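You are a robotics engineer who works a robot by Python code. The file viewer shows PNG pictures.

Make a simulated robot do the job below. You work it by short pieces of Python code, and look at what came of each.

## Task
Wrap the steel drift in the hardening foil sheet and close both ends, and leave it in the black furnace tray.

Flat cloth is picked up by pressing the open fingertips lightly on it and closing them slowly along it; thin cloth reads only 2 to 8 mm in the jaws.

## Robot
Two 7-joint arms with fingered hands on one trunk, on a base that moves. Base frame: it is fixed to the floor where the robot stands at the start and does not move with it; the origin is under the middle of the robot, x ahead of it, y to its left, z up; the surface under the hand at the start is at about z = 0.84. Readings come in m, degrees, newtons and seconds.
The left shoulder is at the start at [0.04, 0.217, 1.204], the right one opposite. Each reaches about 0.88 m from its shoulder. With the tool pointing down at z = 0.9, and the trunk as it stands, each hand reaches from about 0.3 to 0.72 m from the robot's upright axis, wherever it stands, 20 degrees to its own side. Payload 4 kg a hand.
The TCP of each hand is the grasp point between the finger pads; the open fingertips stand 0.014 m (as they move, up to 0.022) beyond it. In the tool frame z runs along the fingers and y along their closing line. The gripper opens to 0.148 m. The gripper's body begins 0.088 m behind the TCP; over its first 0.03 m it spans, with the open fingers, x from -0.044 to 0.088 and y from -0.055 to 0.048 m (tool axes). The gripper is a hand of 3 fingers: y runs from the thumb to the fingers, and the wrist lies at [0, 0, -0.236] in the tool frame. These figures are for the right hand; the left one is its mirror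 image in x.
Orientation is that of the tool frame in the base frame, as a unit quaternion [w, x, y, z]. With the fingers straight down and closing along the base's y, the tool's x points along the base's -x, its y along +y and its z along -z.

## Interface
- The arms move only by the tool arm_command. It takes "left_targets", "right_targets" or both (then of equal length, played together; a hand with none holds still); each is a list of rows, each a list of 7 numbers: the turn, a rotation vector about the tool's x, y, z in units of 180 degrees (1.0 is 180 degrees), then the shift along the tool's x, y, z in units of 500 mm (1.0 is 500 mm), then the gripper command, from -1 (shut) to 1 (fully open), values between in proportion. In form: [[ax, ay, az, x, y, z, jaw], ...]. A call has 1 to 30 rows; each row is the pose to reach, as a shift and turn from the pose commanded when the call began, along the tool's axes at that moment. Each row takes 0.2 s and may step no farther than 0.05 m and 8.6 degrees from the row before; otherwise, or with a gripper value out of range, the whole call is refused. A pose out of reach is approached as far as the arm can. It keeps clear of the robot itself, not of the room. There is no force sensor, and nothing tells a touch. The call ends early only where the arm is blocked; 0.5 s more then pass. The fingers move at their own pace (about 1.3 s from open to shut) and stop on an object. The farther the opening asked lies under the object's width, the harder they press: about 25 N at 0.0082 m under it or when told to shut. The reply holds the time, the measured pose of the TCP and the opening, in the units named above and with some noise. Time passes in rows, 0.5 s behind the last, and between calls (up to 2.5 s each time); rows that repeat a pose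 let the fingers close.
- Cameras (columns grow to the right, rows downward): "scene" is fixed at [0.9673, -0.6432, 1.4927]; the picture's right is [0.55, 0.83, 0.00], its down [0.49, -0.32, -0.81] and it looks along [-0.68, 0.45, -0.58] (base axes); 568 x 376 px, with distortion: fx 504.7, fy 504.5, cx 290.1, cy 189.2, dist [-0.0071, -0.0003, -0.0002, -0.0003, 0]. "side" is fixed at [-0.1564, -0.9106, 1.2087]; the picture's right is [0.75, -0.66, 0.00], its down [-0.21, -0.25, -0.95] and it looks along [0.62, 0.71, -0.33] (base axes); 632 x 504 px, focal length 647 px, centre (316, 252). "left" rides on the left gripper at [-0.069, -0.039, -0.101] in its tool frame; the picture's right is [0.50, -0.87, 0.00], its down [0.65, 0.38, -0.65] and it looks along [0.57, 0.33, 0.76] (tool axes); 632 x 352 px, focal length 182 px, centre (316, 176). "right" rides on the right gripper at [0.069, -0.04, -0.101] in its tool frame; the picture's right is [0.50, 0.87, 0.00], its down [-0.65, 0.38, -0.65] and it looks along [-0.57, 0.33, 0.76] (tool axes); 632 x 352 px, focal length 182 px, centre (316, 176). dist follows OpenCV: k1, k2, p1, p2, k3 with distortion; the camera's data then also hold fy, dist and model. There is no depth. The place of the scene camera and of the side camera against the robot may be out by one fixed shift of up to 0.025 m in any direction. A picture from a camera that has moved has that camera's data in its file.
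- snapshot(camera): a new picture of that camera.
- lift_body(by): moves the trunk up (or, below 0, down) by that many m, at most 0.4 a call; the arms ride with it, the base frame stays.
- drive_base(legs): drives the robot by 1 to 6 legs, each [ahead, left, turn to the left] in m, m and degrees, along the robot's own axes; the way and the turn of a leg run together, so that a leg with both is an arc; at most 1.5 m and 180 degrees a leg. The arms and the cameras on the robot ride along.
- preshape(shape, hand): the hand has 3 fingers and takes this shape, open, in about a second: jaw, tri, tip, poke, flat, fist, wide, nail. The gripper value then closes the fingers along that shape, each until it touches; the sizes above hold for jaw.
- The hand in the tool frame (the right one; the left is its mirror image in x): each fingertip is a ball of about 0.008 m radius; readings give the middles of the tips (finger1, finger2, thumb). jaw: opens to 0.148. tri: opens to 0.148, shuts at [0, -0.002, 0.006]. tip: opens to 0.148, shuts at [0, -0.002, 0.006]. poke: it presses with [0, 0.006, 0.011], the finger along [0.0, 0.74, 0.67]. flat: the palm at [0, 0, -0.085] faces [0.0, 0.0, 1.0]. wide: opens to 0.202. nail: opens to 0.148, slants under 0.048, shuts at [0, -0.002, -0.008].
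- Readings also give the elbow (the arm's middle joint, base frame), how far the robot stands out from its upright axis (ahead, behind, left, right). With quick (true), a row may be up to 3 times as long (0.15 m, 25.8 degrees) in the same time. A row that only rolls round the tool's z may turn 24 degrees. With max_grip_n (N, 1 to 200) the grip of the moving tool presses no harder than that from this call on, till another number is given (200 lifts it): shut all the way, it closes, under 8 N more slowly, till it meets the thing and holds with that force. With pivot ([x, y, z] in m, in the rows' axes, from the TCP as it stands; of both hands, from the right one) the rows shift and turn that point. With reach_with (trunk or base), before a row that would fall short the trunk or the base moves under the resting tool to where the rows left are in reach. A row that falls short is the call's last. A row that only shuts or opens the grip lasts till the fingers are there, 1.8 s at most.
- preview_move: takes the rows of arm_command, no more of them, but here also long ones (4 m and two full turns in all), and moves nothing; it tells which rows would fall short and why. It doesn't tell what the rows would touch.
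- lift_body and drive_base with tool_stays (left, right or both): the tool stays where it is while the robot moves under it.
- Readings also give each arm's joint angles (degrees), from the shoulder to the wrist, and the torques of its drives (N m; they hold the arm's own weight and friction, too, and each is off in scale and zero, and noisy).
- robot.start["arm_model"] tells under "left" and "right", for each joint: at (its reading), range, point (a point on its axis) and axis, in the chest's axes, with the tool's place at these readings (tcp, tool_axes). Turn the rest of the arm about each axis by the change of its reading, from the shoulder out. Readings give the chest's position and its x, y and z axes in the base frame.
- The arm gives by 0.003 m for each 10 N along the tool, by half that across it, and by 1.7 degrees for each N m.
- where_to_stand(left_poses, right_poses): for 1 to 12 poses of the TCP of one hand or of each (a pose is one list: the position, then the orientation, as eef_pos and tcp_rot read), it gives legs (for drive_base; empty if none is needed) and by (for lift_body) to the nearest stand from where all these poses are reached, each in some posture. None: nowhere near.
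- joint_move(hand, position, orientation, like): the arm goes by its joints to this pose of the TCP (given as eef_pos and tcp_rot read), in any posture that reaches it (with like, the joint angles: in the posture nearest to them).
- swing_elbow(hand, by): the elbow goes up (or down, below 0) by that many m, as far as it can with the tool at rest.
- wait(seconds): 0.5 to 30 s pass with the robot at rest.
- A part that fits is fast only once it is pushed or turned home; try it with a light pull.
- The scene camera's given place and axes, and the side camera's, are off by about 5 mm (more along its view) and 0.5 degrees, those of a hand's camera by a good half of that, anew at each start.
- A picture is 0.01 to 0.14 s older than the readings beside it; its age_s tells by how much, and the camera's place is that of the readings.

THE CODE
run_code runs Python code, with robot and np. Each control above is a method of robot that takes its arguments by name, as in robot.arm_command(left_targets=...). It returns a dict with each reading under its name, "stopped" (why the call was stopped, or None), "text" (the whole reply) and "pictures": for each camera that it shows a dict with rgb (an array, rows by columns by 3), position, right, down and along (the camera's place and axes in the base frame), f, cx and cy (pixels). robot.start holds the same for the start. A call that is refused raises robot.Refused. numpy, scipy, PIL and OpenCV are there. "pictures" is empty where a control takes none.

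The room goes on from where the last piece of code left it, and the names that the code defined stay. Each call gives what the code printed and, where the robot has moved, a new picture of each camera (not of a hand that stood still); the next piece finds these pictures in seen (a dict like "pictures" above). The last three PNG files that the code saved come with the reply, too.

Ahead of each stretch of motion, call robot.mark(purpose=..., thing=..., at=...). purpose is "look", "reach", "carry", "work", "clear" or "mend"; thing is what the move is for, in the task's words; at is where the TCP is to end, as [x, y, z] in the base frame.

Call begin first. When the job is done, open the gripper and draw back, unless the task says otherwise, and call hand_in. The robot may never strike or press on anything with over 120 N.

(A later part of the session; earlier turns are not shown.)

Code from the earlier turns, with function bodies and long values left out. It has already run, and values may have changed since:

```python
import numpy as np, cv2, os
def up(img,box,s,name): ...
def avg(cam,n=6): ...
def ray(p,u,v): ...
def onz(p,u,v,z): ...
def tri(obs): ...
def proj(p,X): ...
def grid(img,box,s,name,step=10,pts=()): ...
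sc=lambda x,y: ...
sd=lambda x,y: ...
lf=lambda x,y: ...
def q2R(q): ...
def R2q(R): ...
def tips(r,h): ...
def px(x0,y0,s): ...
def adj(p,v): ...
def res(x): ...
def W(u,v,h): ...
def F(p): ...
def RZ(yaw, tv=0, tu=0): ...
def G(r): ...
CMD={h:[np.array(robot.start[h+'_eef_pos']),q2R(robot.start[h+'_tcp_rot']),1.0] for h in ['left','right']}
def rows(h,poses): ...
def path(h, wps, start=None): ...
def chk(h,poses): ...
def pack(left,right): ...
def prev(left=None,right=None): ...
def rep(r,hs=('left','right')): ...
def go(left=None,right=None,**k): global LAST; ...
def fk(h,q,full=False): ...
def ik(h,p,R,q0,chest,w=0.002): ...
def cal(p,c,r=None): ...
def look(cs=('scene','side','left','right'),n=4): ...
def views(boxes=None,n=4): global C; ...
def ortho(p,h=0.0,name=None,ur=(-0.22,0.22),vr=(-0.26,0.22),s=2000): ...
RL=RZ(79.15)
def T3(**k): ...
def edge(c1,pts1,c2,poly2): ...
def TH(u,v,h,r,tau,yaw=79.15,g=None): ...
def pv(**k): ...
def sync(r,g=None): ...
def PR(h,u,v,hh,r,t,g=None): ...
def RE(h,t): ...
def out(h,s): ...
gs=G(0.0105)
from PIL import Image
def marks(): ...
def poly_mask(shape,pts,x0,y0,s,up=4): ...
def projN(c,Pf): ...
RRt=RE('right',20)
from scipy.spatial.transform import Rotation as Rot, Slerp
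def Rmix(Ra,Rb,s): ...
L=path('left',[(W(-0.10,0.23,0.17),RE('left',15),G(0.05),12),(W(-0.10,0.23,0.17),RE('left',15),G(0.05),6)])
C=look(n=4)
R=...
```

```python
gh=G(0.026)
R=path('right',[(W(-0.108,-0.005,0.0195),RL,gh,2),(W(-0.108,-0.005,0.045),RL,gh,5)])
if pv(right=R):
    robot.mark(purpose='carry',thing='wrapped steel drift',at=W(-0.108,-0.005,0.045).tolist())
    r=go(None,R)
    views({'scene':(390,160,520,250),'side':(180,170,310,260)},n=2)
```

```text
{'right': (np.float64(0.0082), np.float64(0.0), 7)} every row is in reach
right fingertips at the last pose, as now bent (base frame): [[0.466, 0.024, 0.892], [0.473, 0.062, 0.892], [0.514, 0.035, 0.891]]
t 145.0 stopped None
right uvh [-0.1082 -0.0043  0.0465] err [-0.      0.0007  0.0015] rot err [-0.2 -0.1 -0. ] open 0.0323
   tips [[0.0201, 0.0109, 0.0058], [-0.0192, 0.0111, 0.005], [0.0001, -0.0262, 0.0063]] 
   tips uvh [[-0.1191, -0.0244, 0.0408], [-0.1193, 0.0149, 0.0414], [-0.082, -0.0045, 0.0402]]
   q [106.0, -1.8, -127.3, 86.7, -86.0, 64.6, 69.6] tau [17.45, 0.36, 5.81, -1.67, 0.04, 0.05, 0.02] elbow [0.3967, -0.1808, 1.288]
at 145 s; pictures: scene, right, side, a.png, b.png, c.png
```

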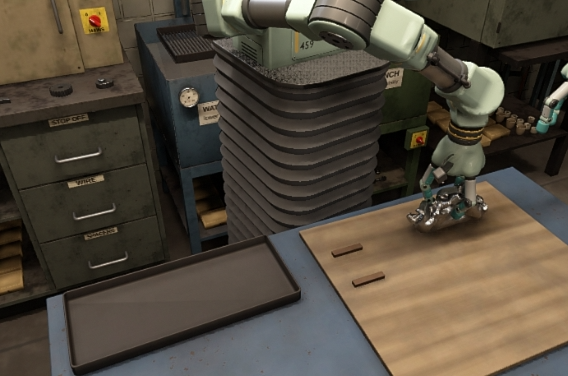

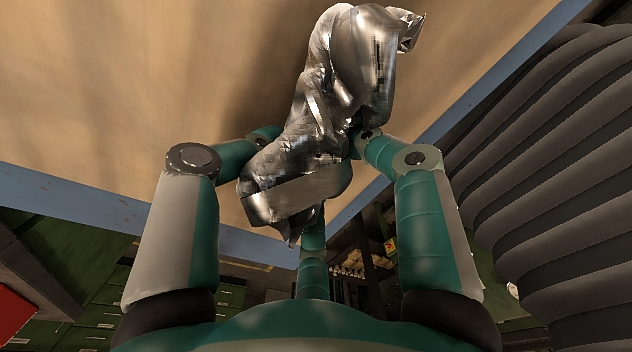

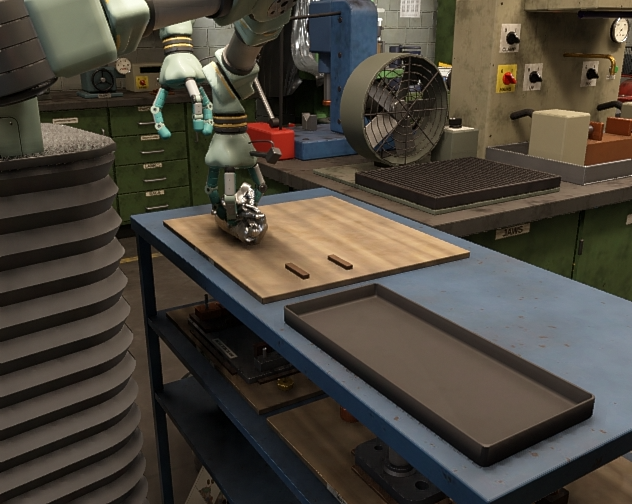

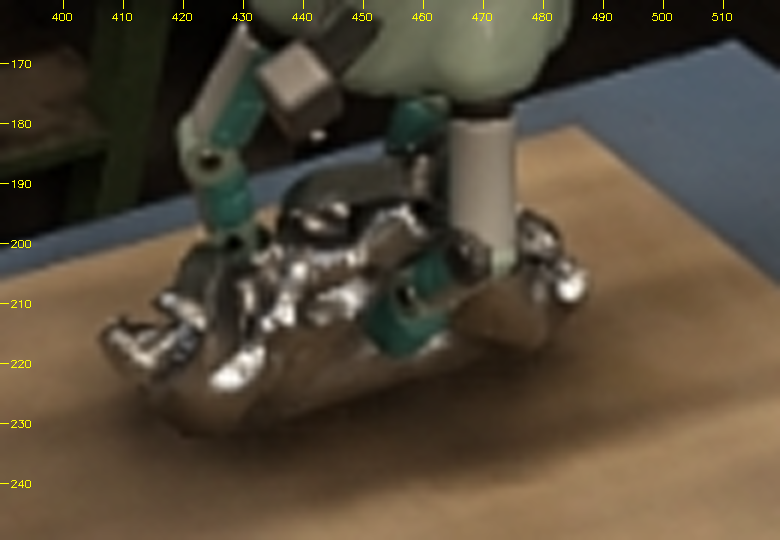

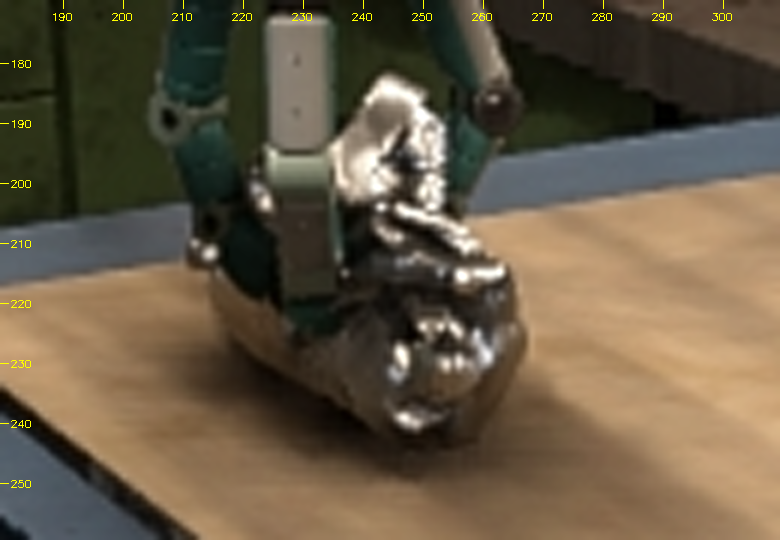

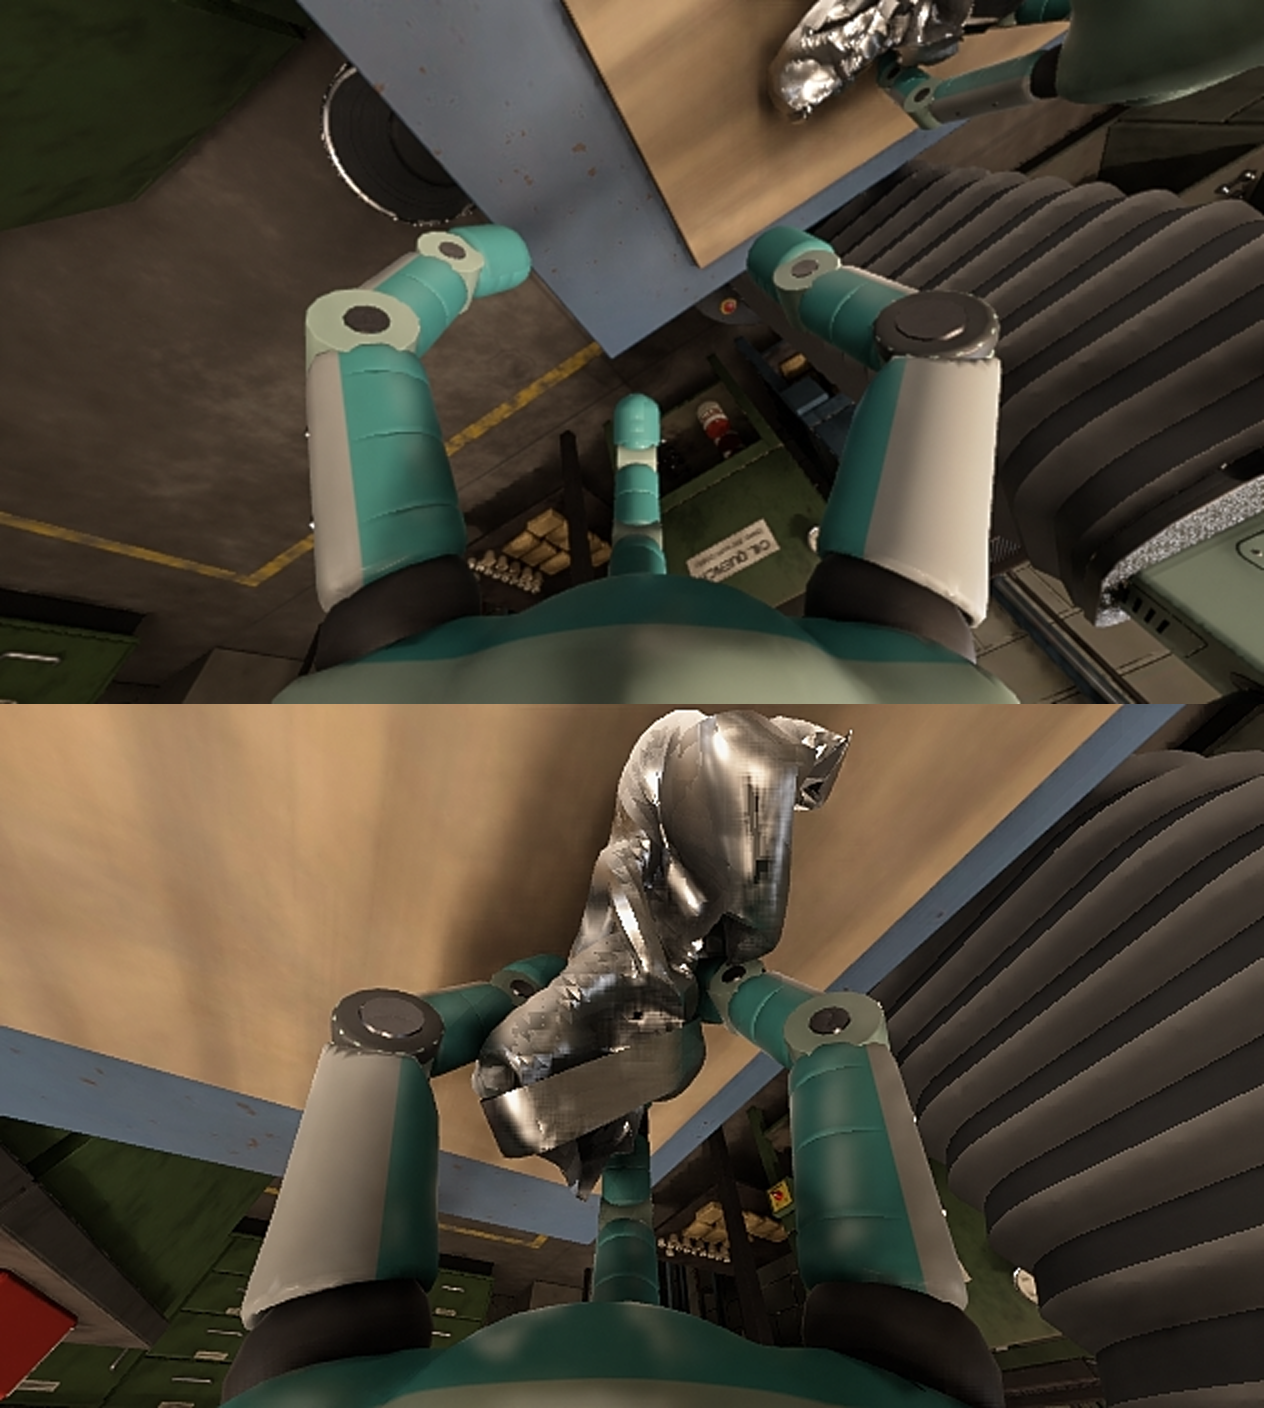

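```python
R=path('right',[(W(-0.110,-0.005,0.045),RL,G(0.05),5),(W(-0.110,-0.005,0.014),RL,G(0.05),5),(W(-0.108,-0.005,0.014),RL,G(0.031),5),(W(-0.108,-0.005,0.014),RL,-1,1),(W(-0.108,-0.005,0.014),RL,-1,2)])
if pv(right=R):
    robot.mark(purpose='mend',thing='wrapped steel drift',at=W(-0.108,-0.005,0.014).tolist())
    r=go(None,R,max_grip_n=60)
    views({'scene':(390,160,520,250),'side':(180,170,310,260)},n=2)
```

```text
{'right': (np.float64(0.0092), np.float64(0.0), 18)} every row is in reach
right fingertips at the last pose, as now bent (base frame): [[0.47, 0.023, 0.86], [0.477, 0.062, 0.861], [0.51, 0.036, 0.86]]
t 153.8 stopped None
right uvh [-0.1074 -0.0048  0.0155] err [0.0007 0.0001 0.0015] rot err [-0.3 -0.5  0.1] open 0.0365
   tips [[0.0055, 0.0111, -0.0017], [-0.0062, 0.0139, -0.0017], [0.0009, -0.0279, 0.0064]] 
   tips uvh [[-0.1185, -0.0103, 0.0171], [-0.1213, 0.0014, 0.017], [-0.0794, -0.0056, 0.0094]]
   q [102.7, -2.6, -128.9, 85.5, -88.3, 62.0, 71.7] tau [15.45, -0.67, 5.04, 0.78, 0.59, 0.47, 0.27] elbow [0.3989, -0.1783, 1.2651]
at 154 s; pictures: scene, right, side, a.png, b.png, c.png
```

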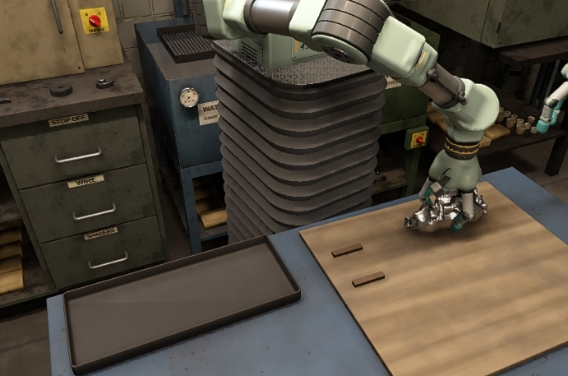

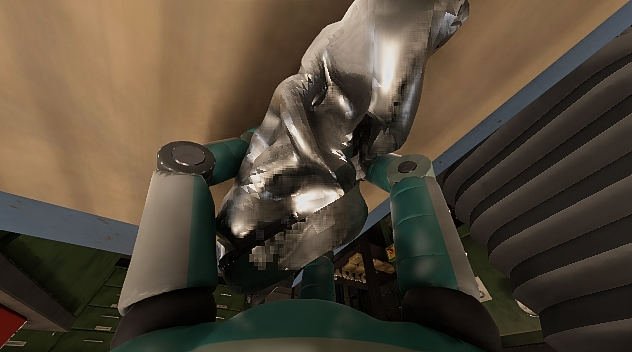

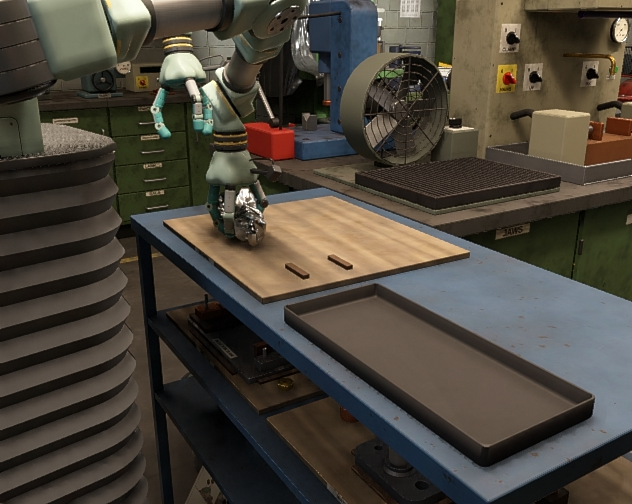

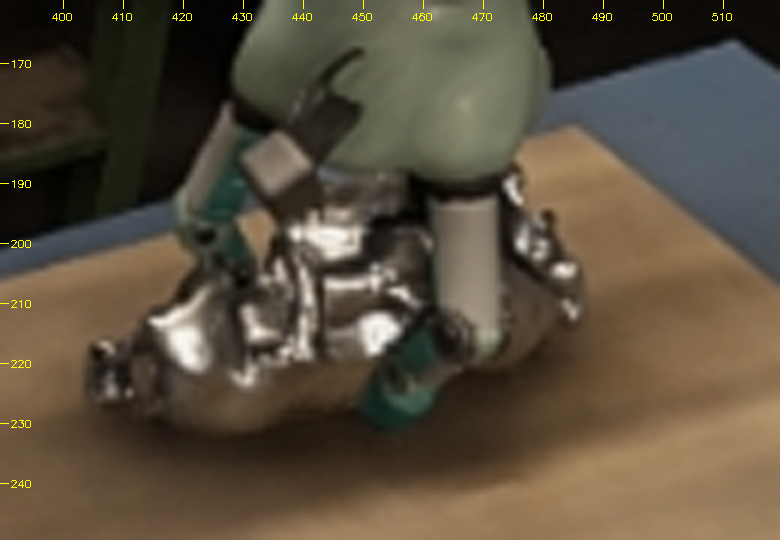

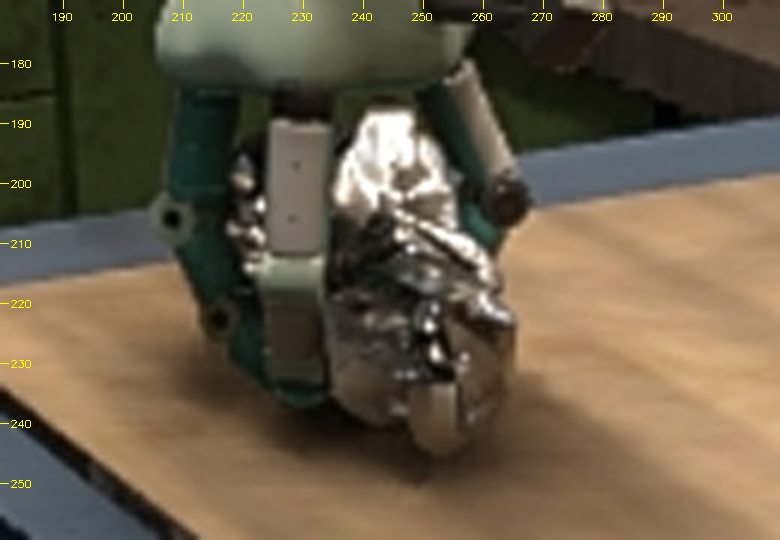

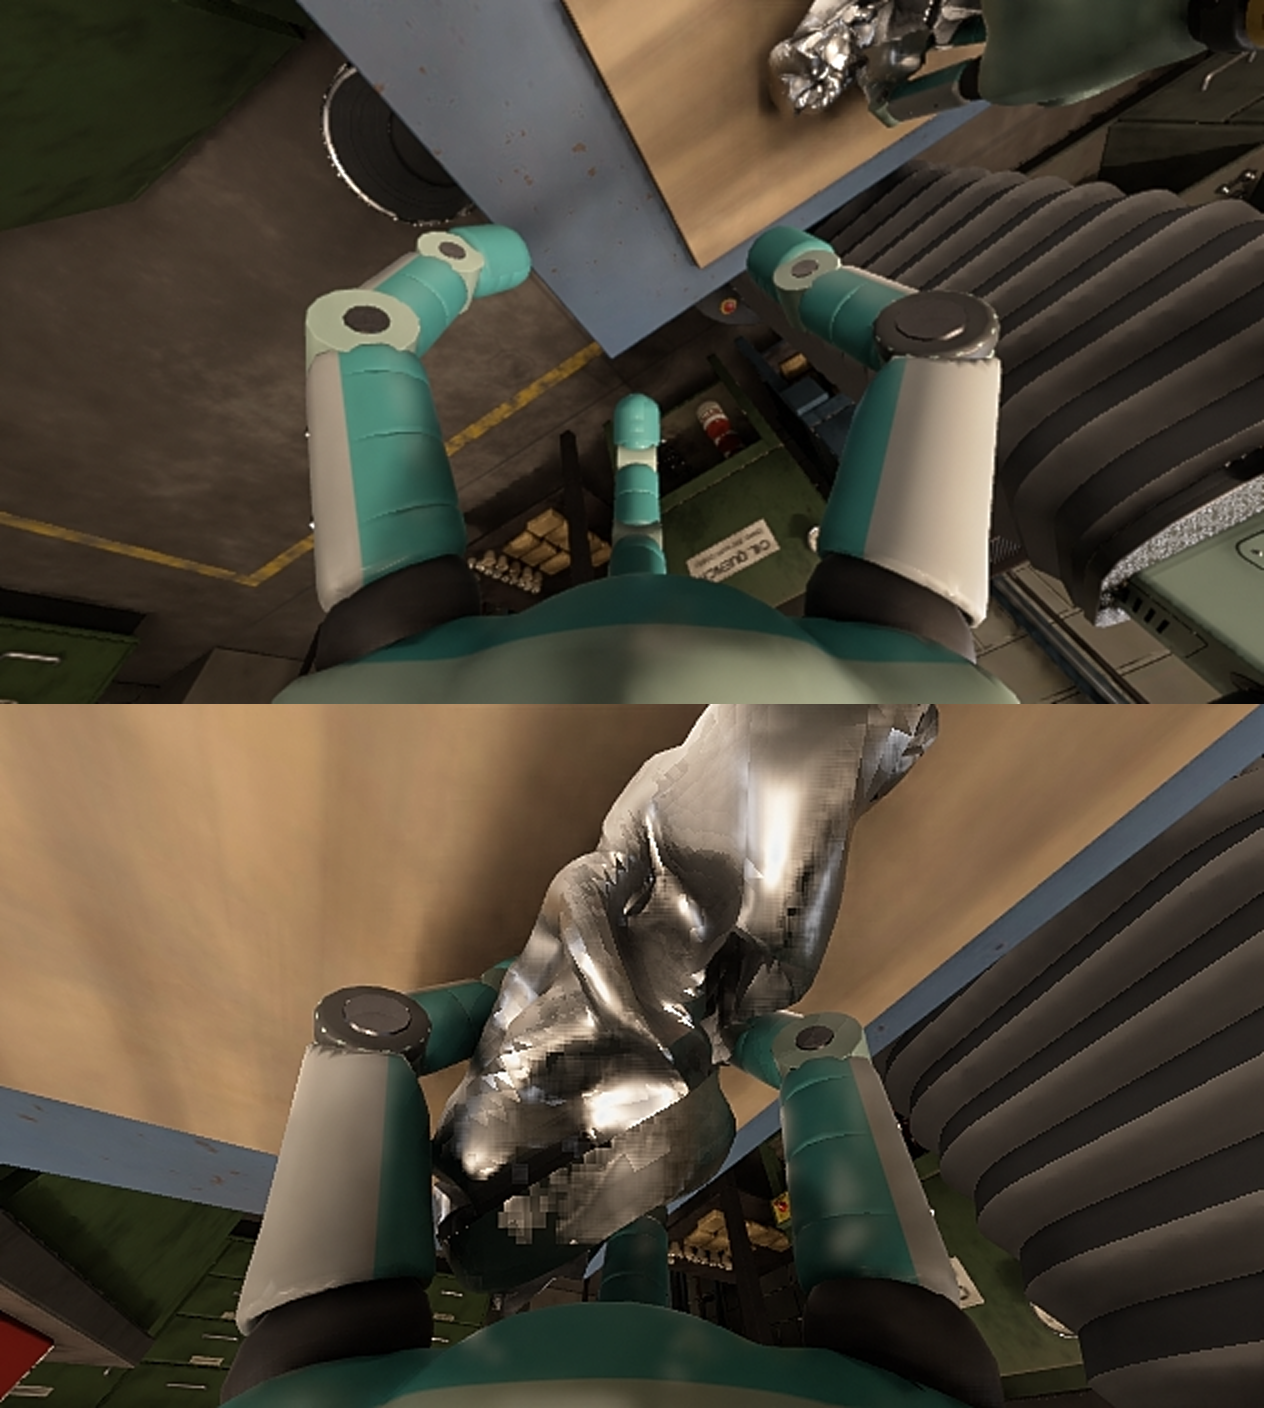

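```python
R=path('right',[(W(-0.108,-0.005,0.040),RL,-1,6)])
if pv(right=R):
    robot.mark(purpose='carry',thing='wrapped steel drift',at=W(-0.108,-0.005,0.040).tolist())
    r=go(None,R)
    views({'scene':(390,160,520,250),'side':(180,170,310,260)},n=2)
```

```text
{'right': (np.float64(0.0043), np.float64(0.0), 6)} every row is in reach
right fingertips at the last pose, as now bent (base frame): [[0.472, 0.037, 0.893], [0.473, 0.049, 0.893], [0.512, 0.036, 0.886]]
t 155.4 stopped None
right uvh [-0.1083 -0.0042  0.0389] err [-0.0001  0.0008 -0.0011] rot err [-0.1  0.1  0.1] open 0.0299
   tips [[0.0061, 0.0127, 0.0002], [-0.0046, 0.0124, 0.0], [-0.0004, -0.0279, 0.0071]] 
   tips uvh [[-0.121, -0.0104, 0.0387], [-0.1207, 0.0003, 0.0389], [-0.0804, -0.0038, 0.0318]]
   q [105.2, -1.8, -127.3, 86.4, -86.3, 64.5, 69.6] tau [20.59, 1.47, 7.29, -2.87, 0.04, 0.02, 0.03] elbow [0.3974, -0.1829, 1.282]
at 155 s; pictures: scene, right, side, a.png, b.png, c.png
```

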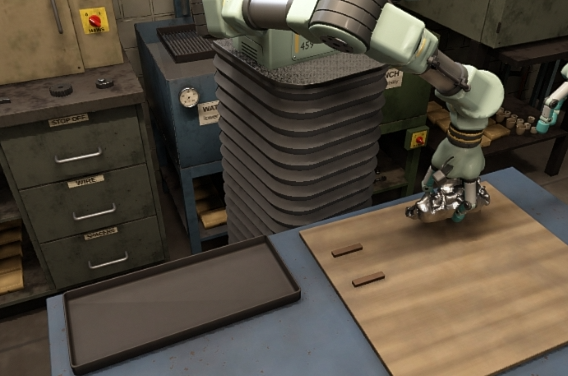

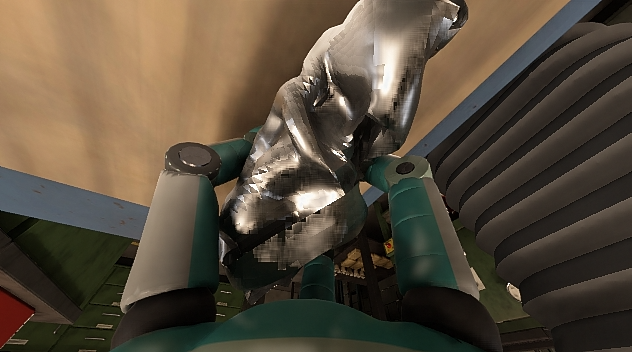

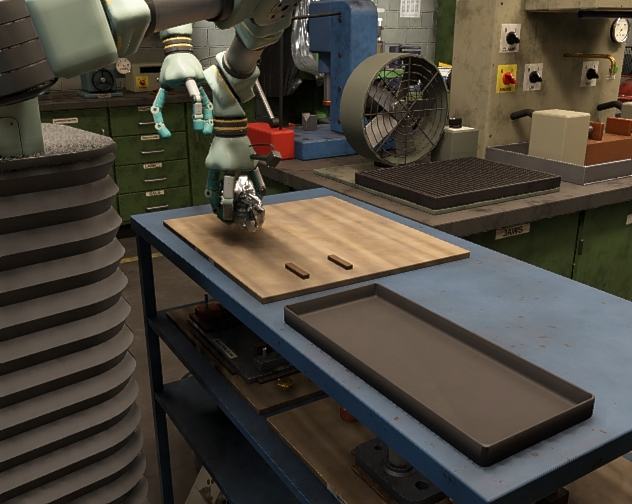

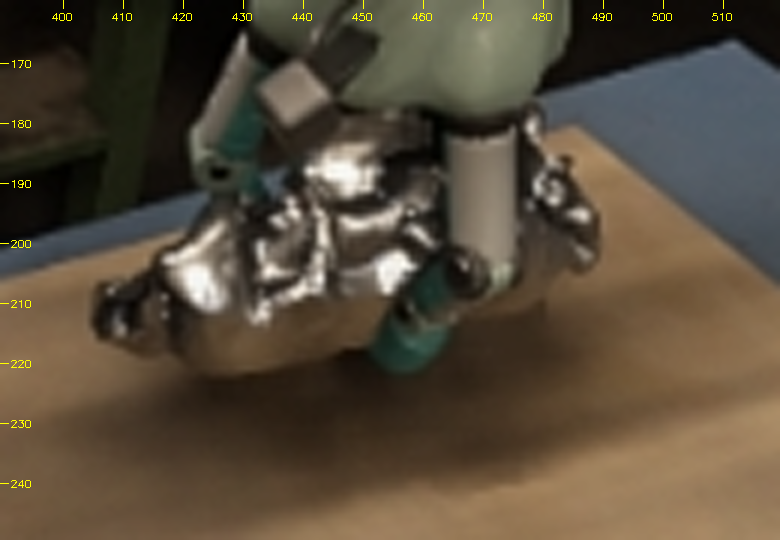

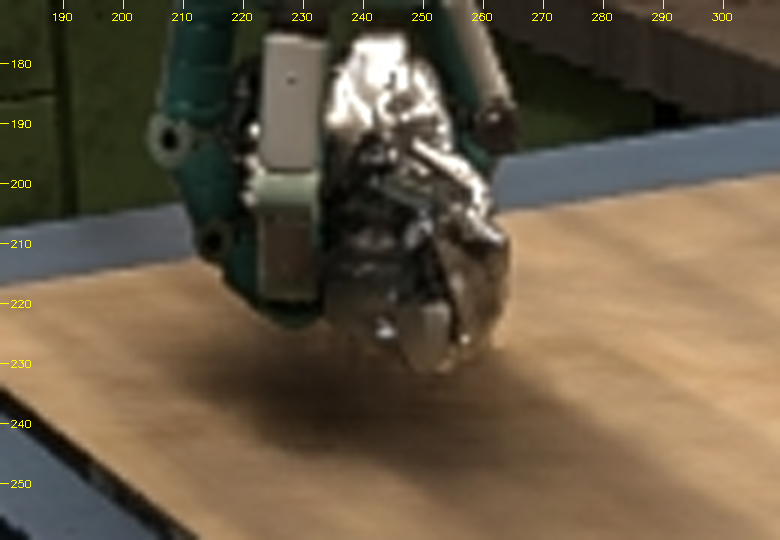

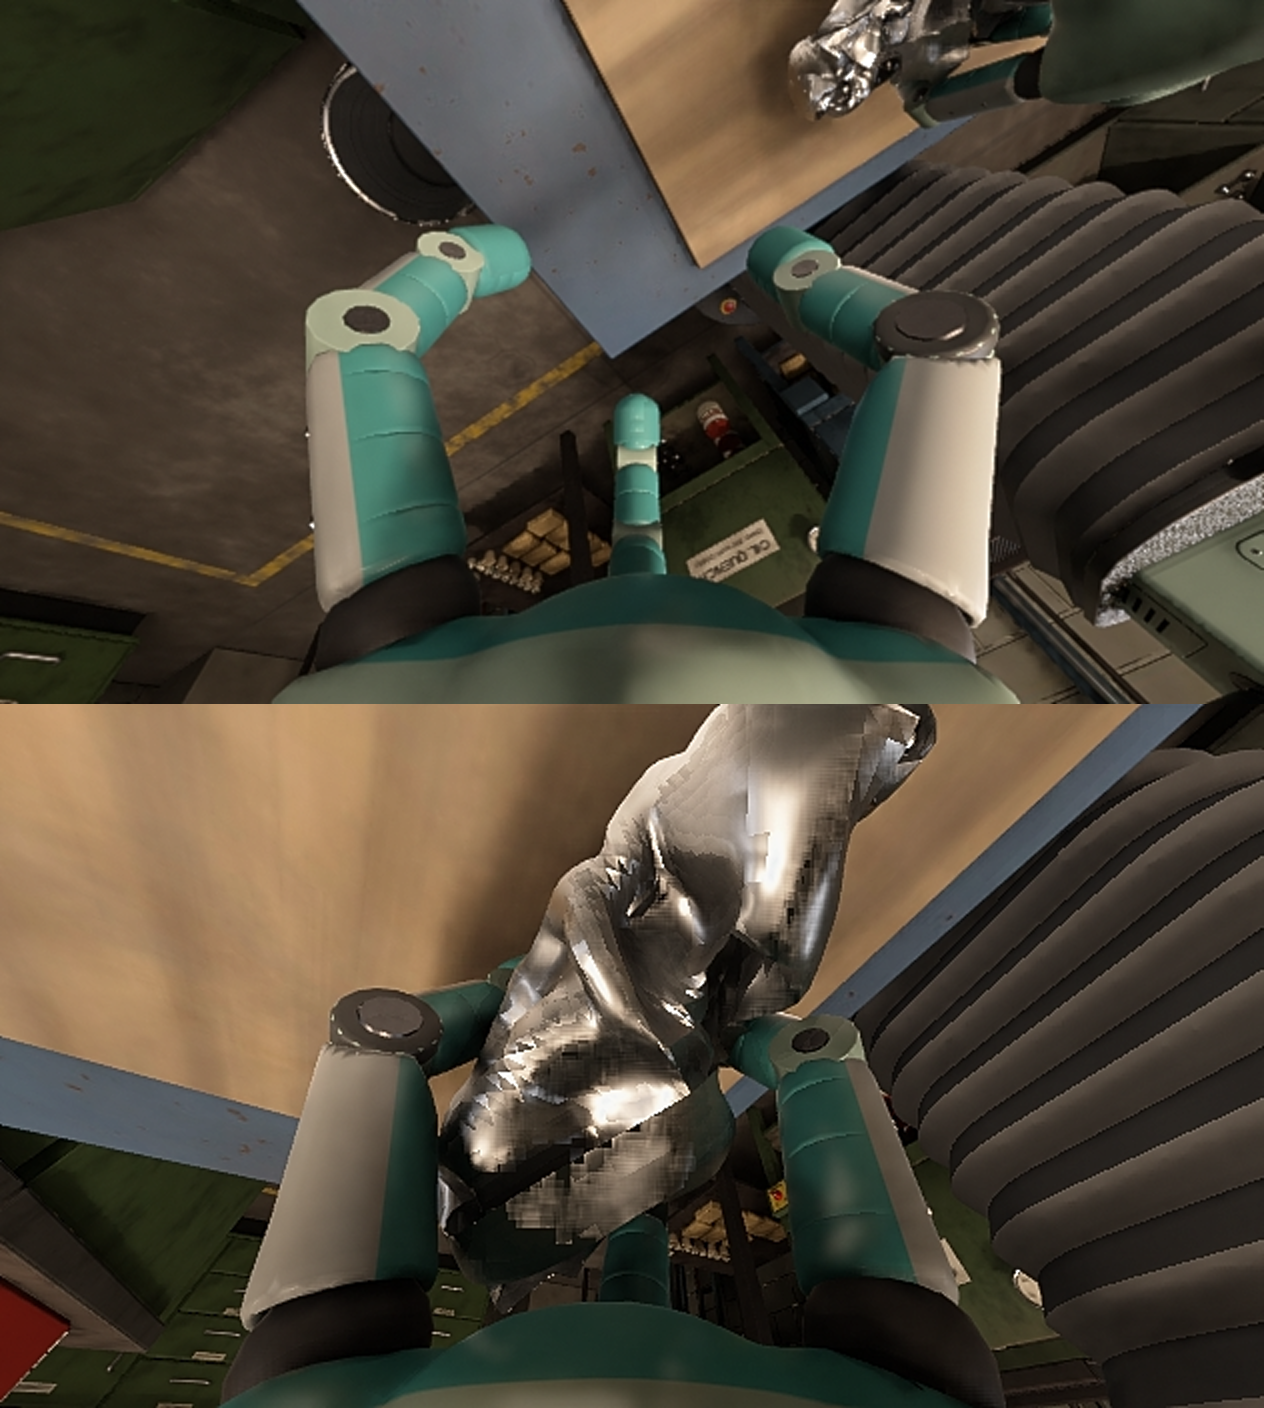

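```python
TC=np.array([0.386,-0.483,0.844]); print(F(TC))
RT=RZ(81.0)
UT=np.array([np.cos(np.radians(-9)),np.sin(np.radians(-9)),0]); VT=np.array([-UT[1],UT[0],0])
def WT(u,v,h): return TC+u*UT+v*VT+np.array([0,0,h])
p0=CMD['right'][0].copy(); p1=WT(-0.008,0.0,0.046)
wps=[]
N=30
for i in range(1,N+1):
    t=i/N; s=t*t*(3-2*t); s=0.75*s+0.25*(t**3*(10-15*t+6*t*t))
    p=p0+(p1-p0)*s
    p[2]=p0[2]+(p1[2]-p0[2])*s+0.028*min(1,np.sin(np.pi*t)*1.6)
    wps.append((p,Rmix(RL,RT,s),-1,1))
R=path('right',wps)
if pv(right=R):
    robot.mark(purpose='carry',thing='wrapped steel drift',at=WT(-0.008,0,0.017).tolist())
    r=go(None,R)
    C=look(n=2)
    print({c:proj(C[c],WT(0,0,0.03)) for c in C})
    views({'scene':(90,210,270,360),'side':(340,270,520,420)},n=2)
```

```text
[-0.1059 -0.5371 -0.0075]
{'right': (np.float64(0.0282), np.float64(0.1), 30)} every row is in reach
right fingertips at the last pose, as now bent (base frame): [[0.365, -0.485, 0.89], [0.367, -0.474, 0.89], [0.407, -0.485, 0.883]]
t 162.6 stopped None
right uvh [-0.1142 -0.5347  0.0373] err [ 0.0002  0.0026 -0.0012] rot err [-0.1  0.1 -0.1] open 0.0291
   tips [[0.0061, 0.0127, 0.0002], [-0.0046, 0.0124, 0.0], [0.0001, -0.027, 0.0077]] 
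   tips uvh [[-0.1267, -0.5412, 0.0371], [-0.1268, -0.5305, 0.0373], [-0.0873, -0.534, 0.0296]]
   q [107.4, 80.8, -124.2, 108.3, -118.1, 86.5, 11.1] tau [10.22, -6.86, 9.53, 1.38, -0.13, -0.04, 0.15] elbow [0.1241, -0.5714, 1.2135]
{'scene': array([181.3529499, 288.2823527]), 'side': array([418.51886133, 337.42648635]), 'left': array([1022.39413204, -389.29983254]), 'right': array([307.27671922, 147.70343137])}
at 163 s; pictures: scene, right, side, a.png, b.png, c.png
```

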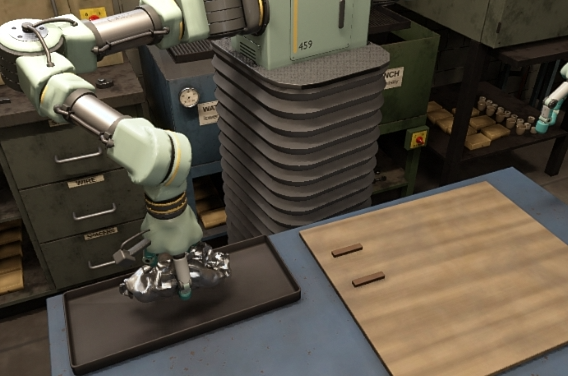

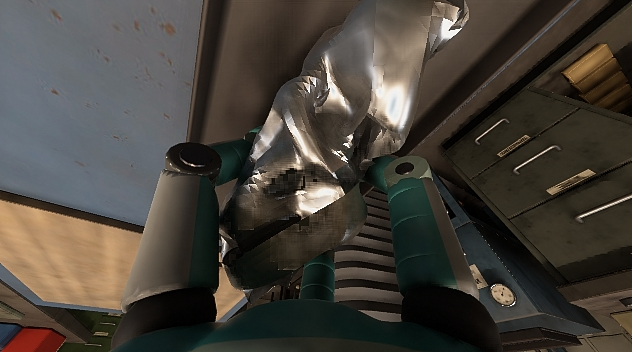

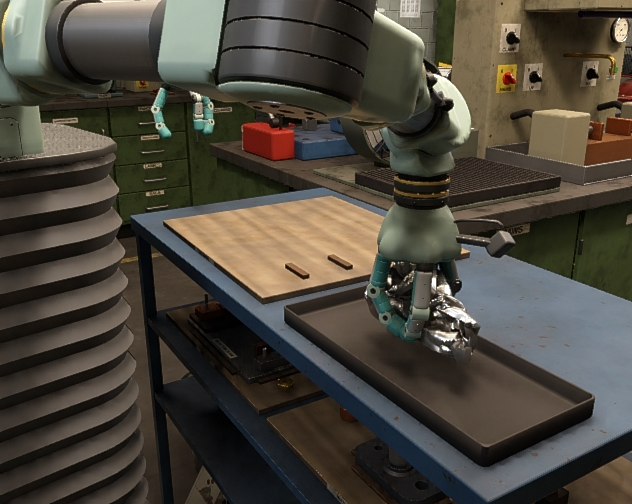

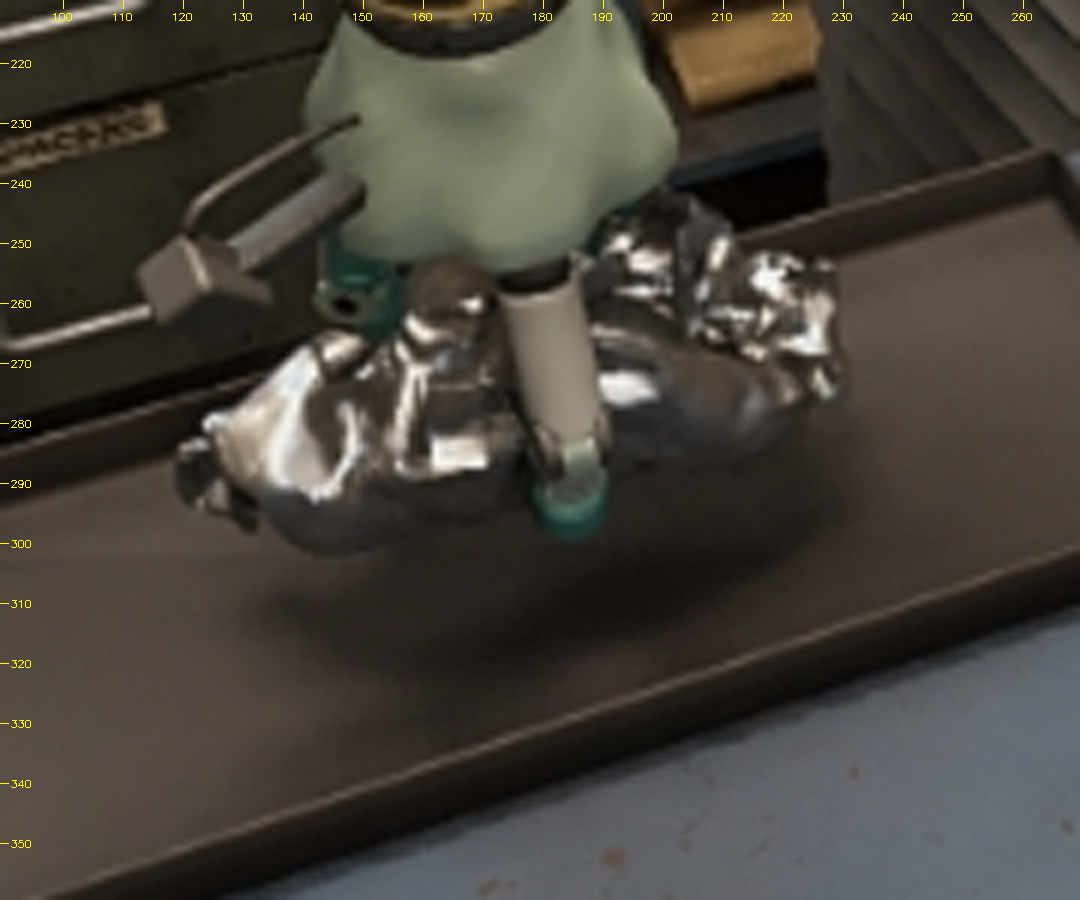

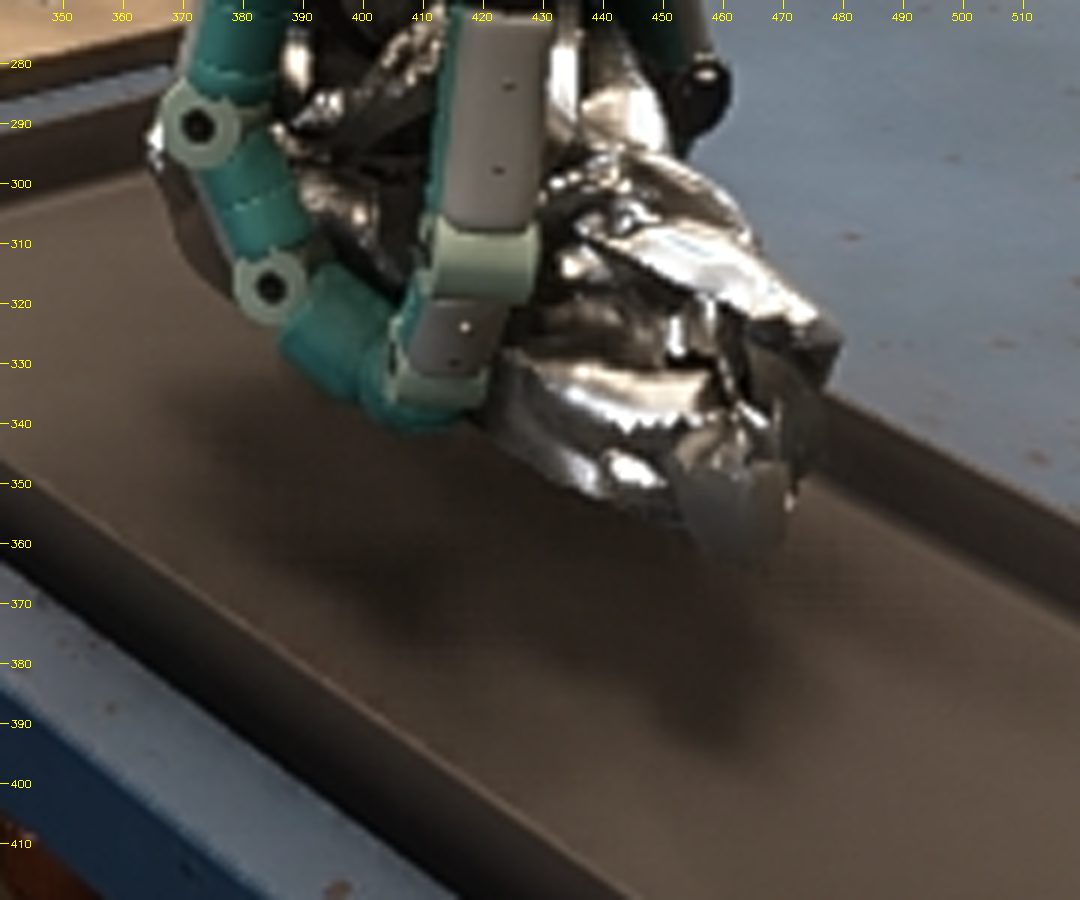

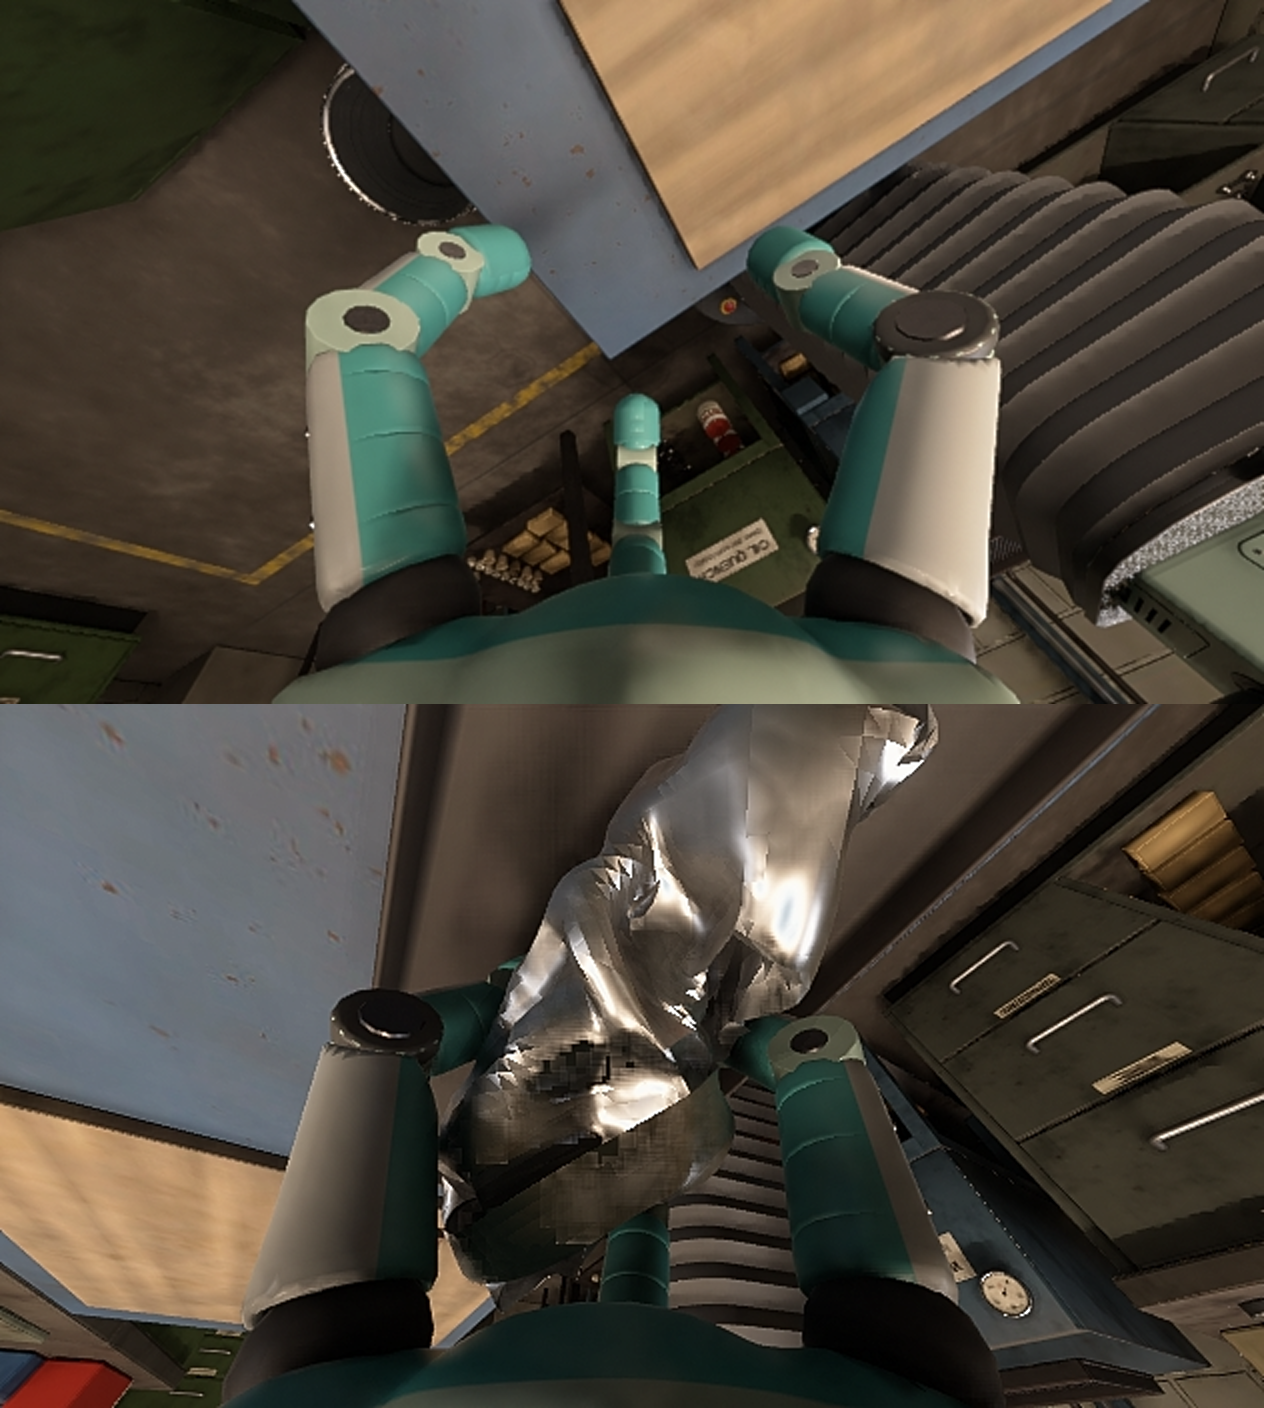

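```python
R=path('right',[(WT(-0.008,0,0.024),RT,-1,4),(WT(-0.008,0,0.016),RT,-1,3)])
if pv(right=R):
    r=go(None,R)
    views({'scene':(100,220,260,350),'side':(350,280,510,410)},n=2)
```

```text
{'right': (np.float64(0.0068), np.float64(0.0), 7)} every row is in reach
right fingertips at the last pose, as now bent (base frame): [[0.365, -0.485, 0.86], [0.367, -0.474, 0.86], [0.406, -0.485, 0.853]]
t 164.4 stopped None
right uvh [-0.1122 -0.5361  0.0088] err [0.002  0.0009 0.0003] rot err [ 0.1  0.1 -0.2] open 0.0291
   tips [[0.0061, 0.0127, 0.0002], [-0.0046, 0.0124, 0.0], [0.0001, -0.027, 0.0077]] 
   tips uvh [[-0.1247, -0.5425, 0.0086], [-0.1247, -0.5318, 0.0088], [-0.0852, -0.5354, 0.0011]]
   q [102.3, 79.3, -124.6, 106.6, -117.4, 80.0, 13.9] tau [9.51, -4.69, 9.0, 1.15, -0.09, -0.26, 0.15] elbow [0.1313, -0.5698, 1.2071]
at 164 s; pictures: scene, right, side, a.png, b.png, c.png
```

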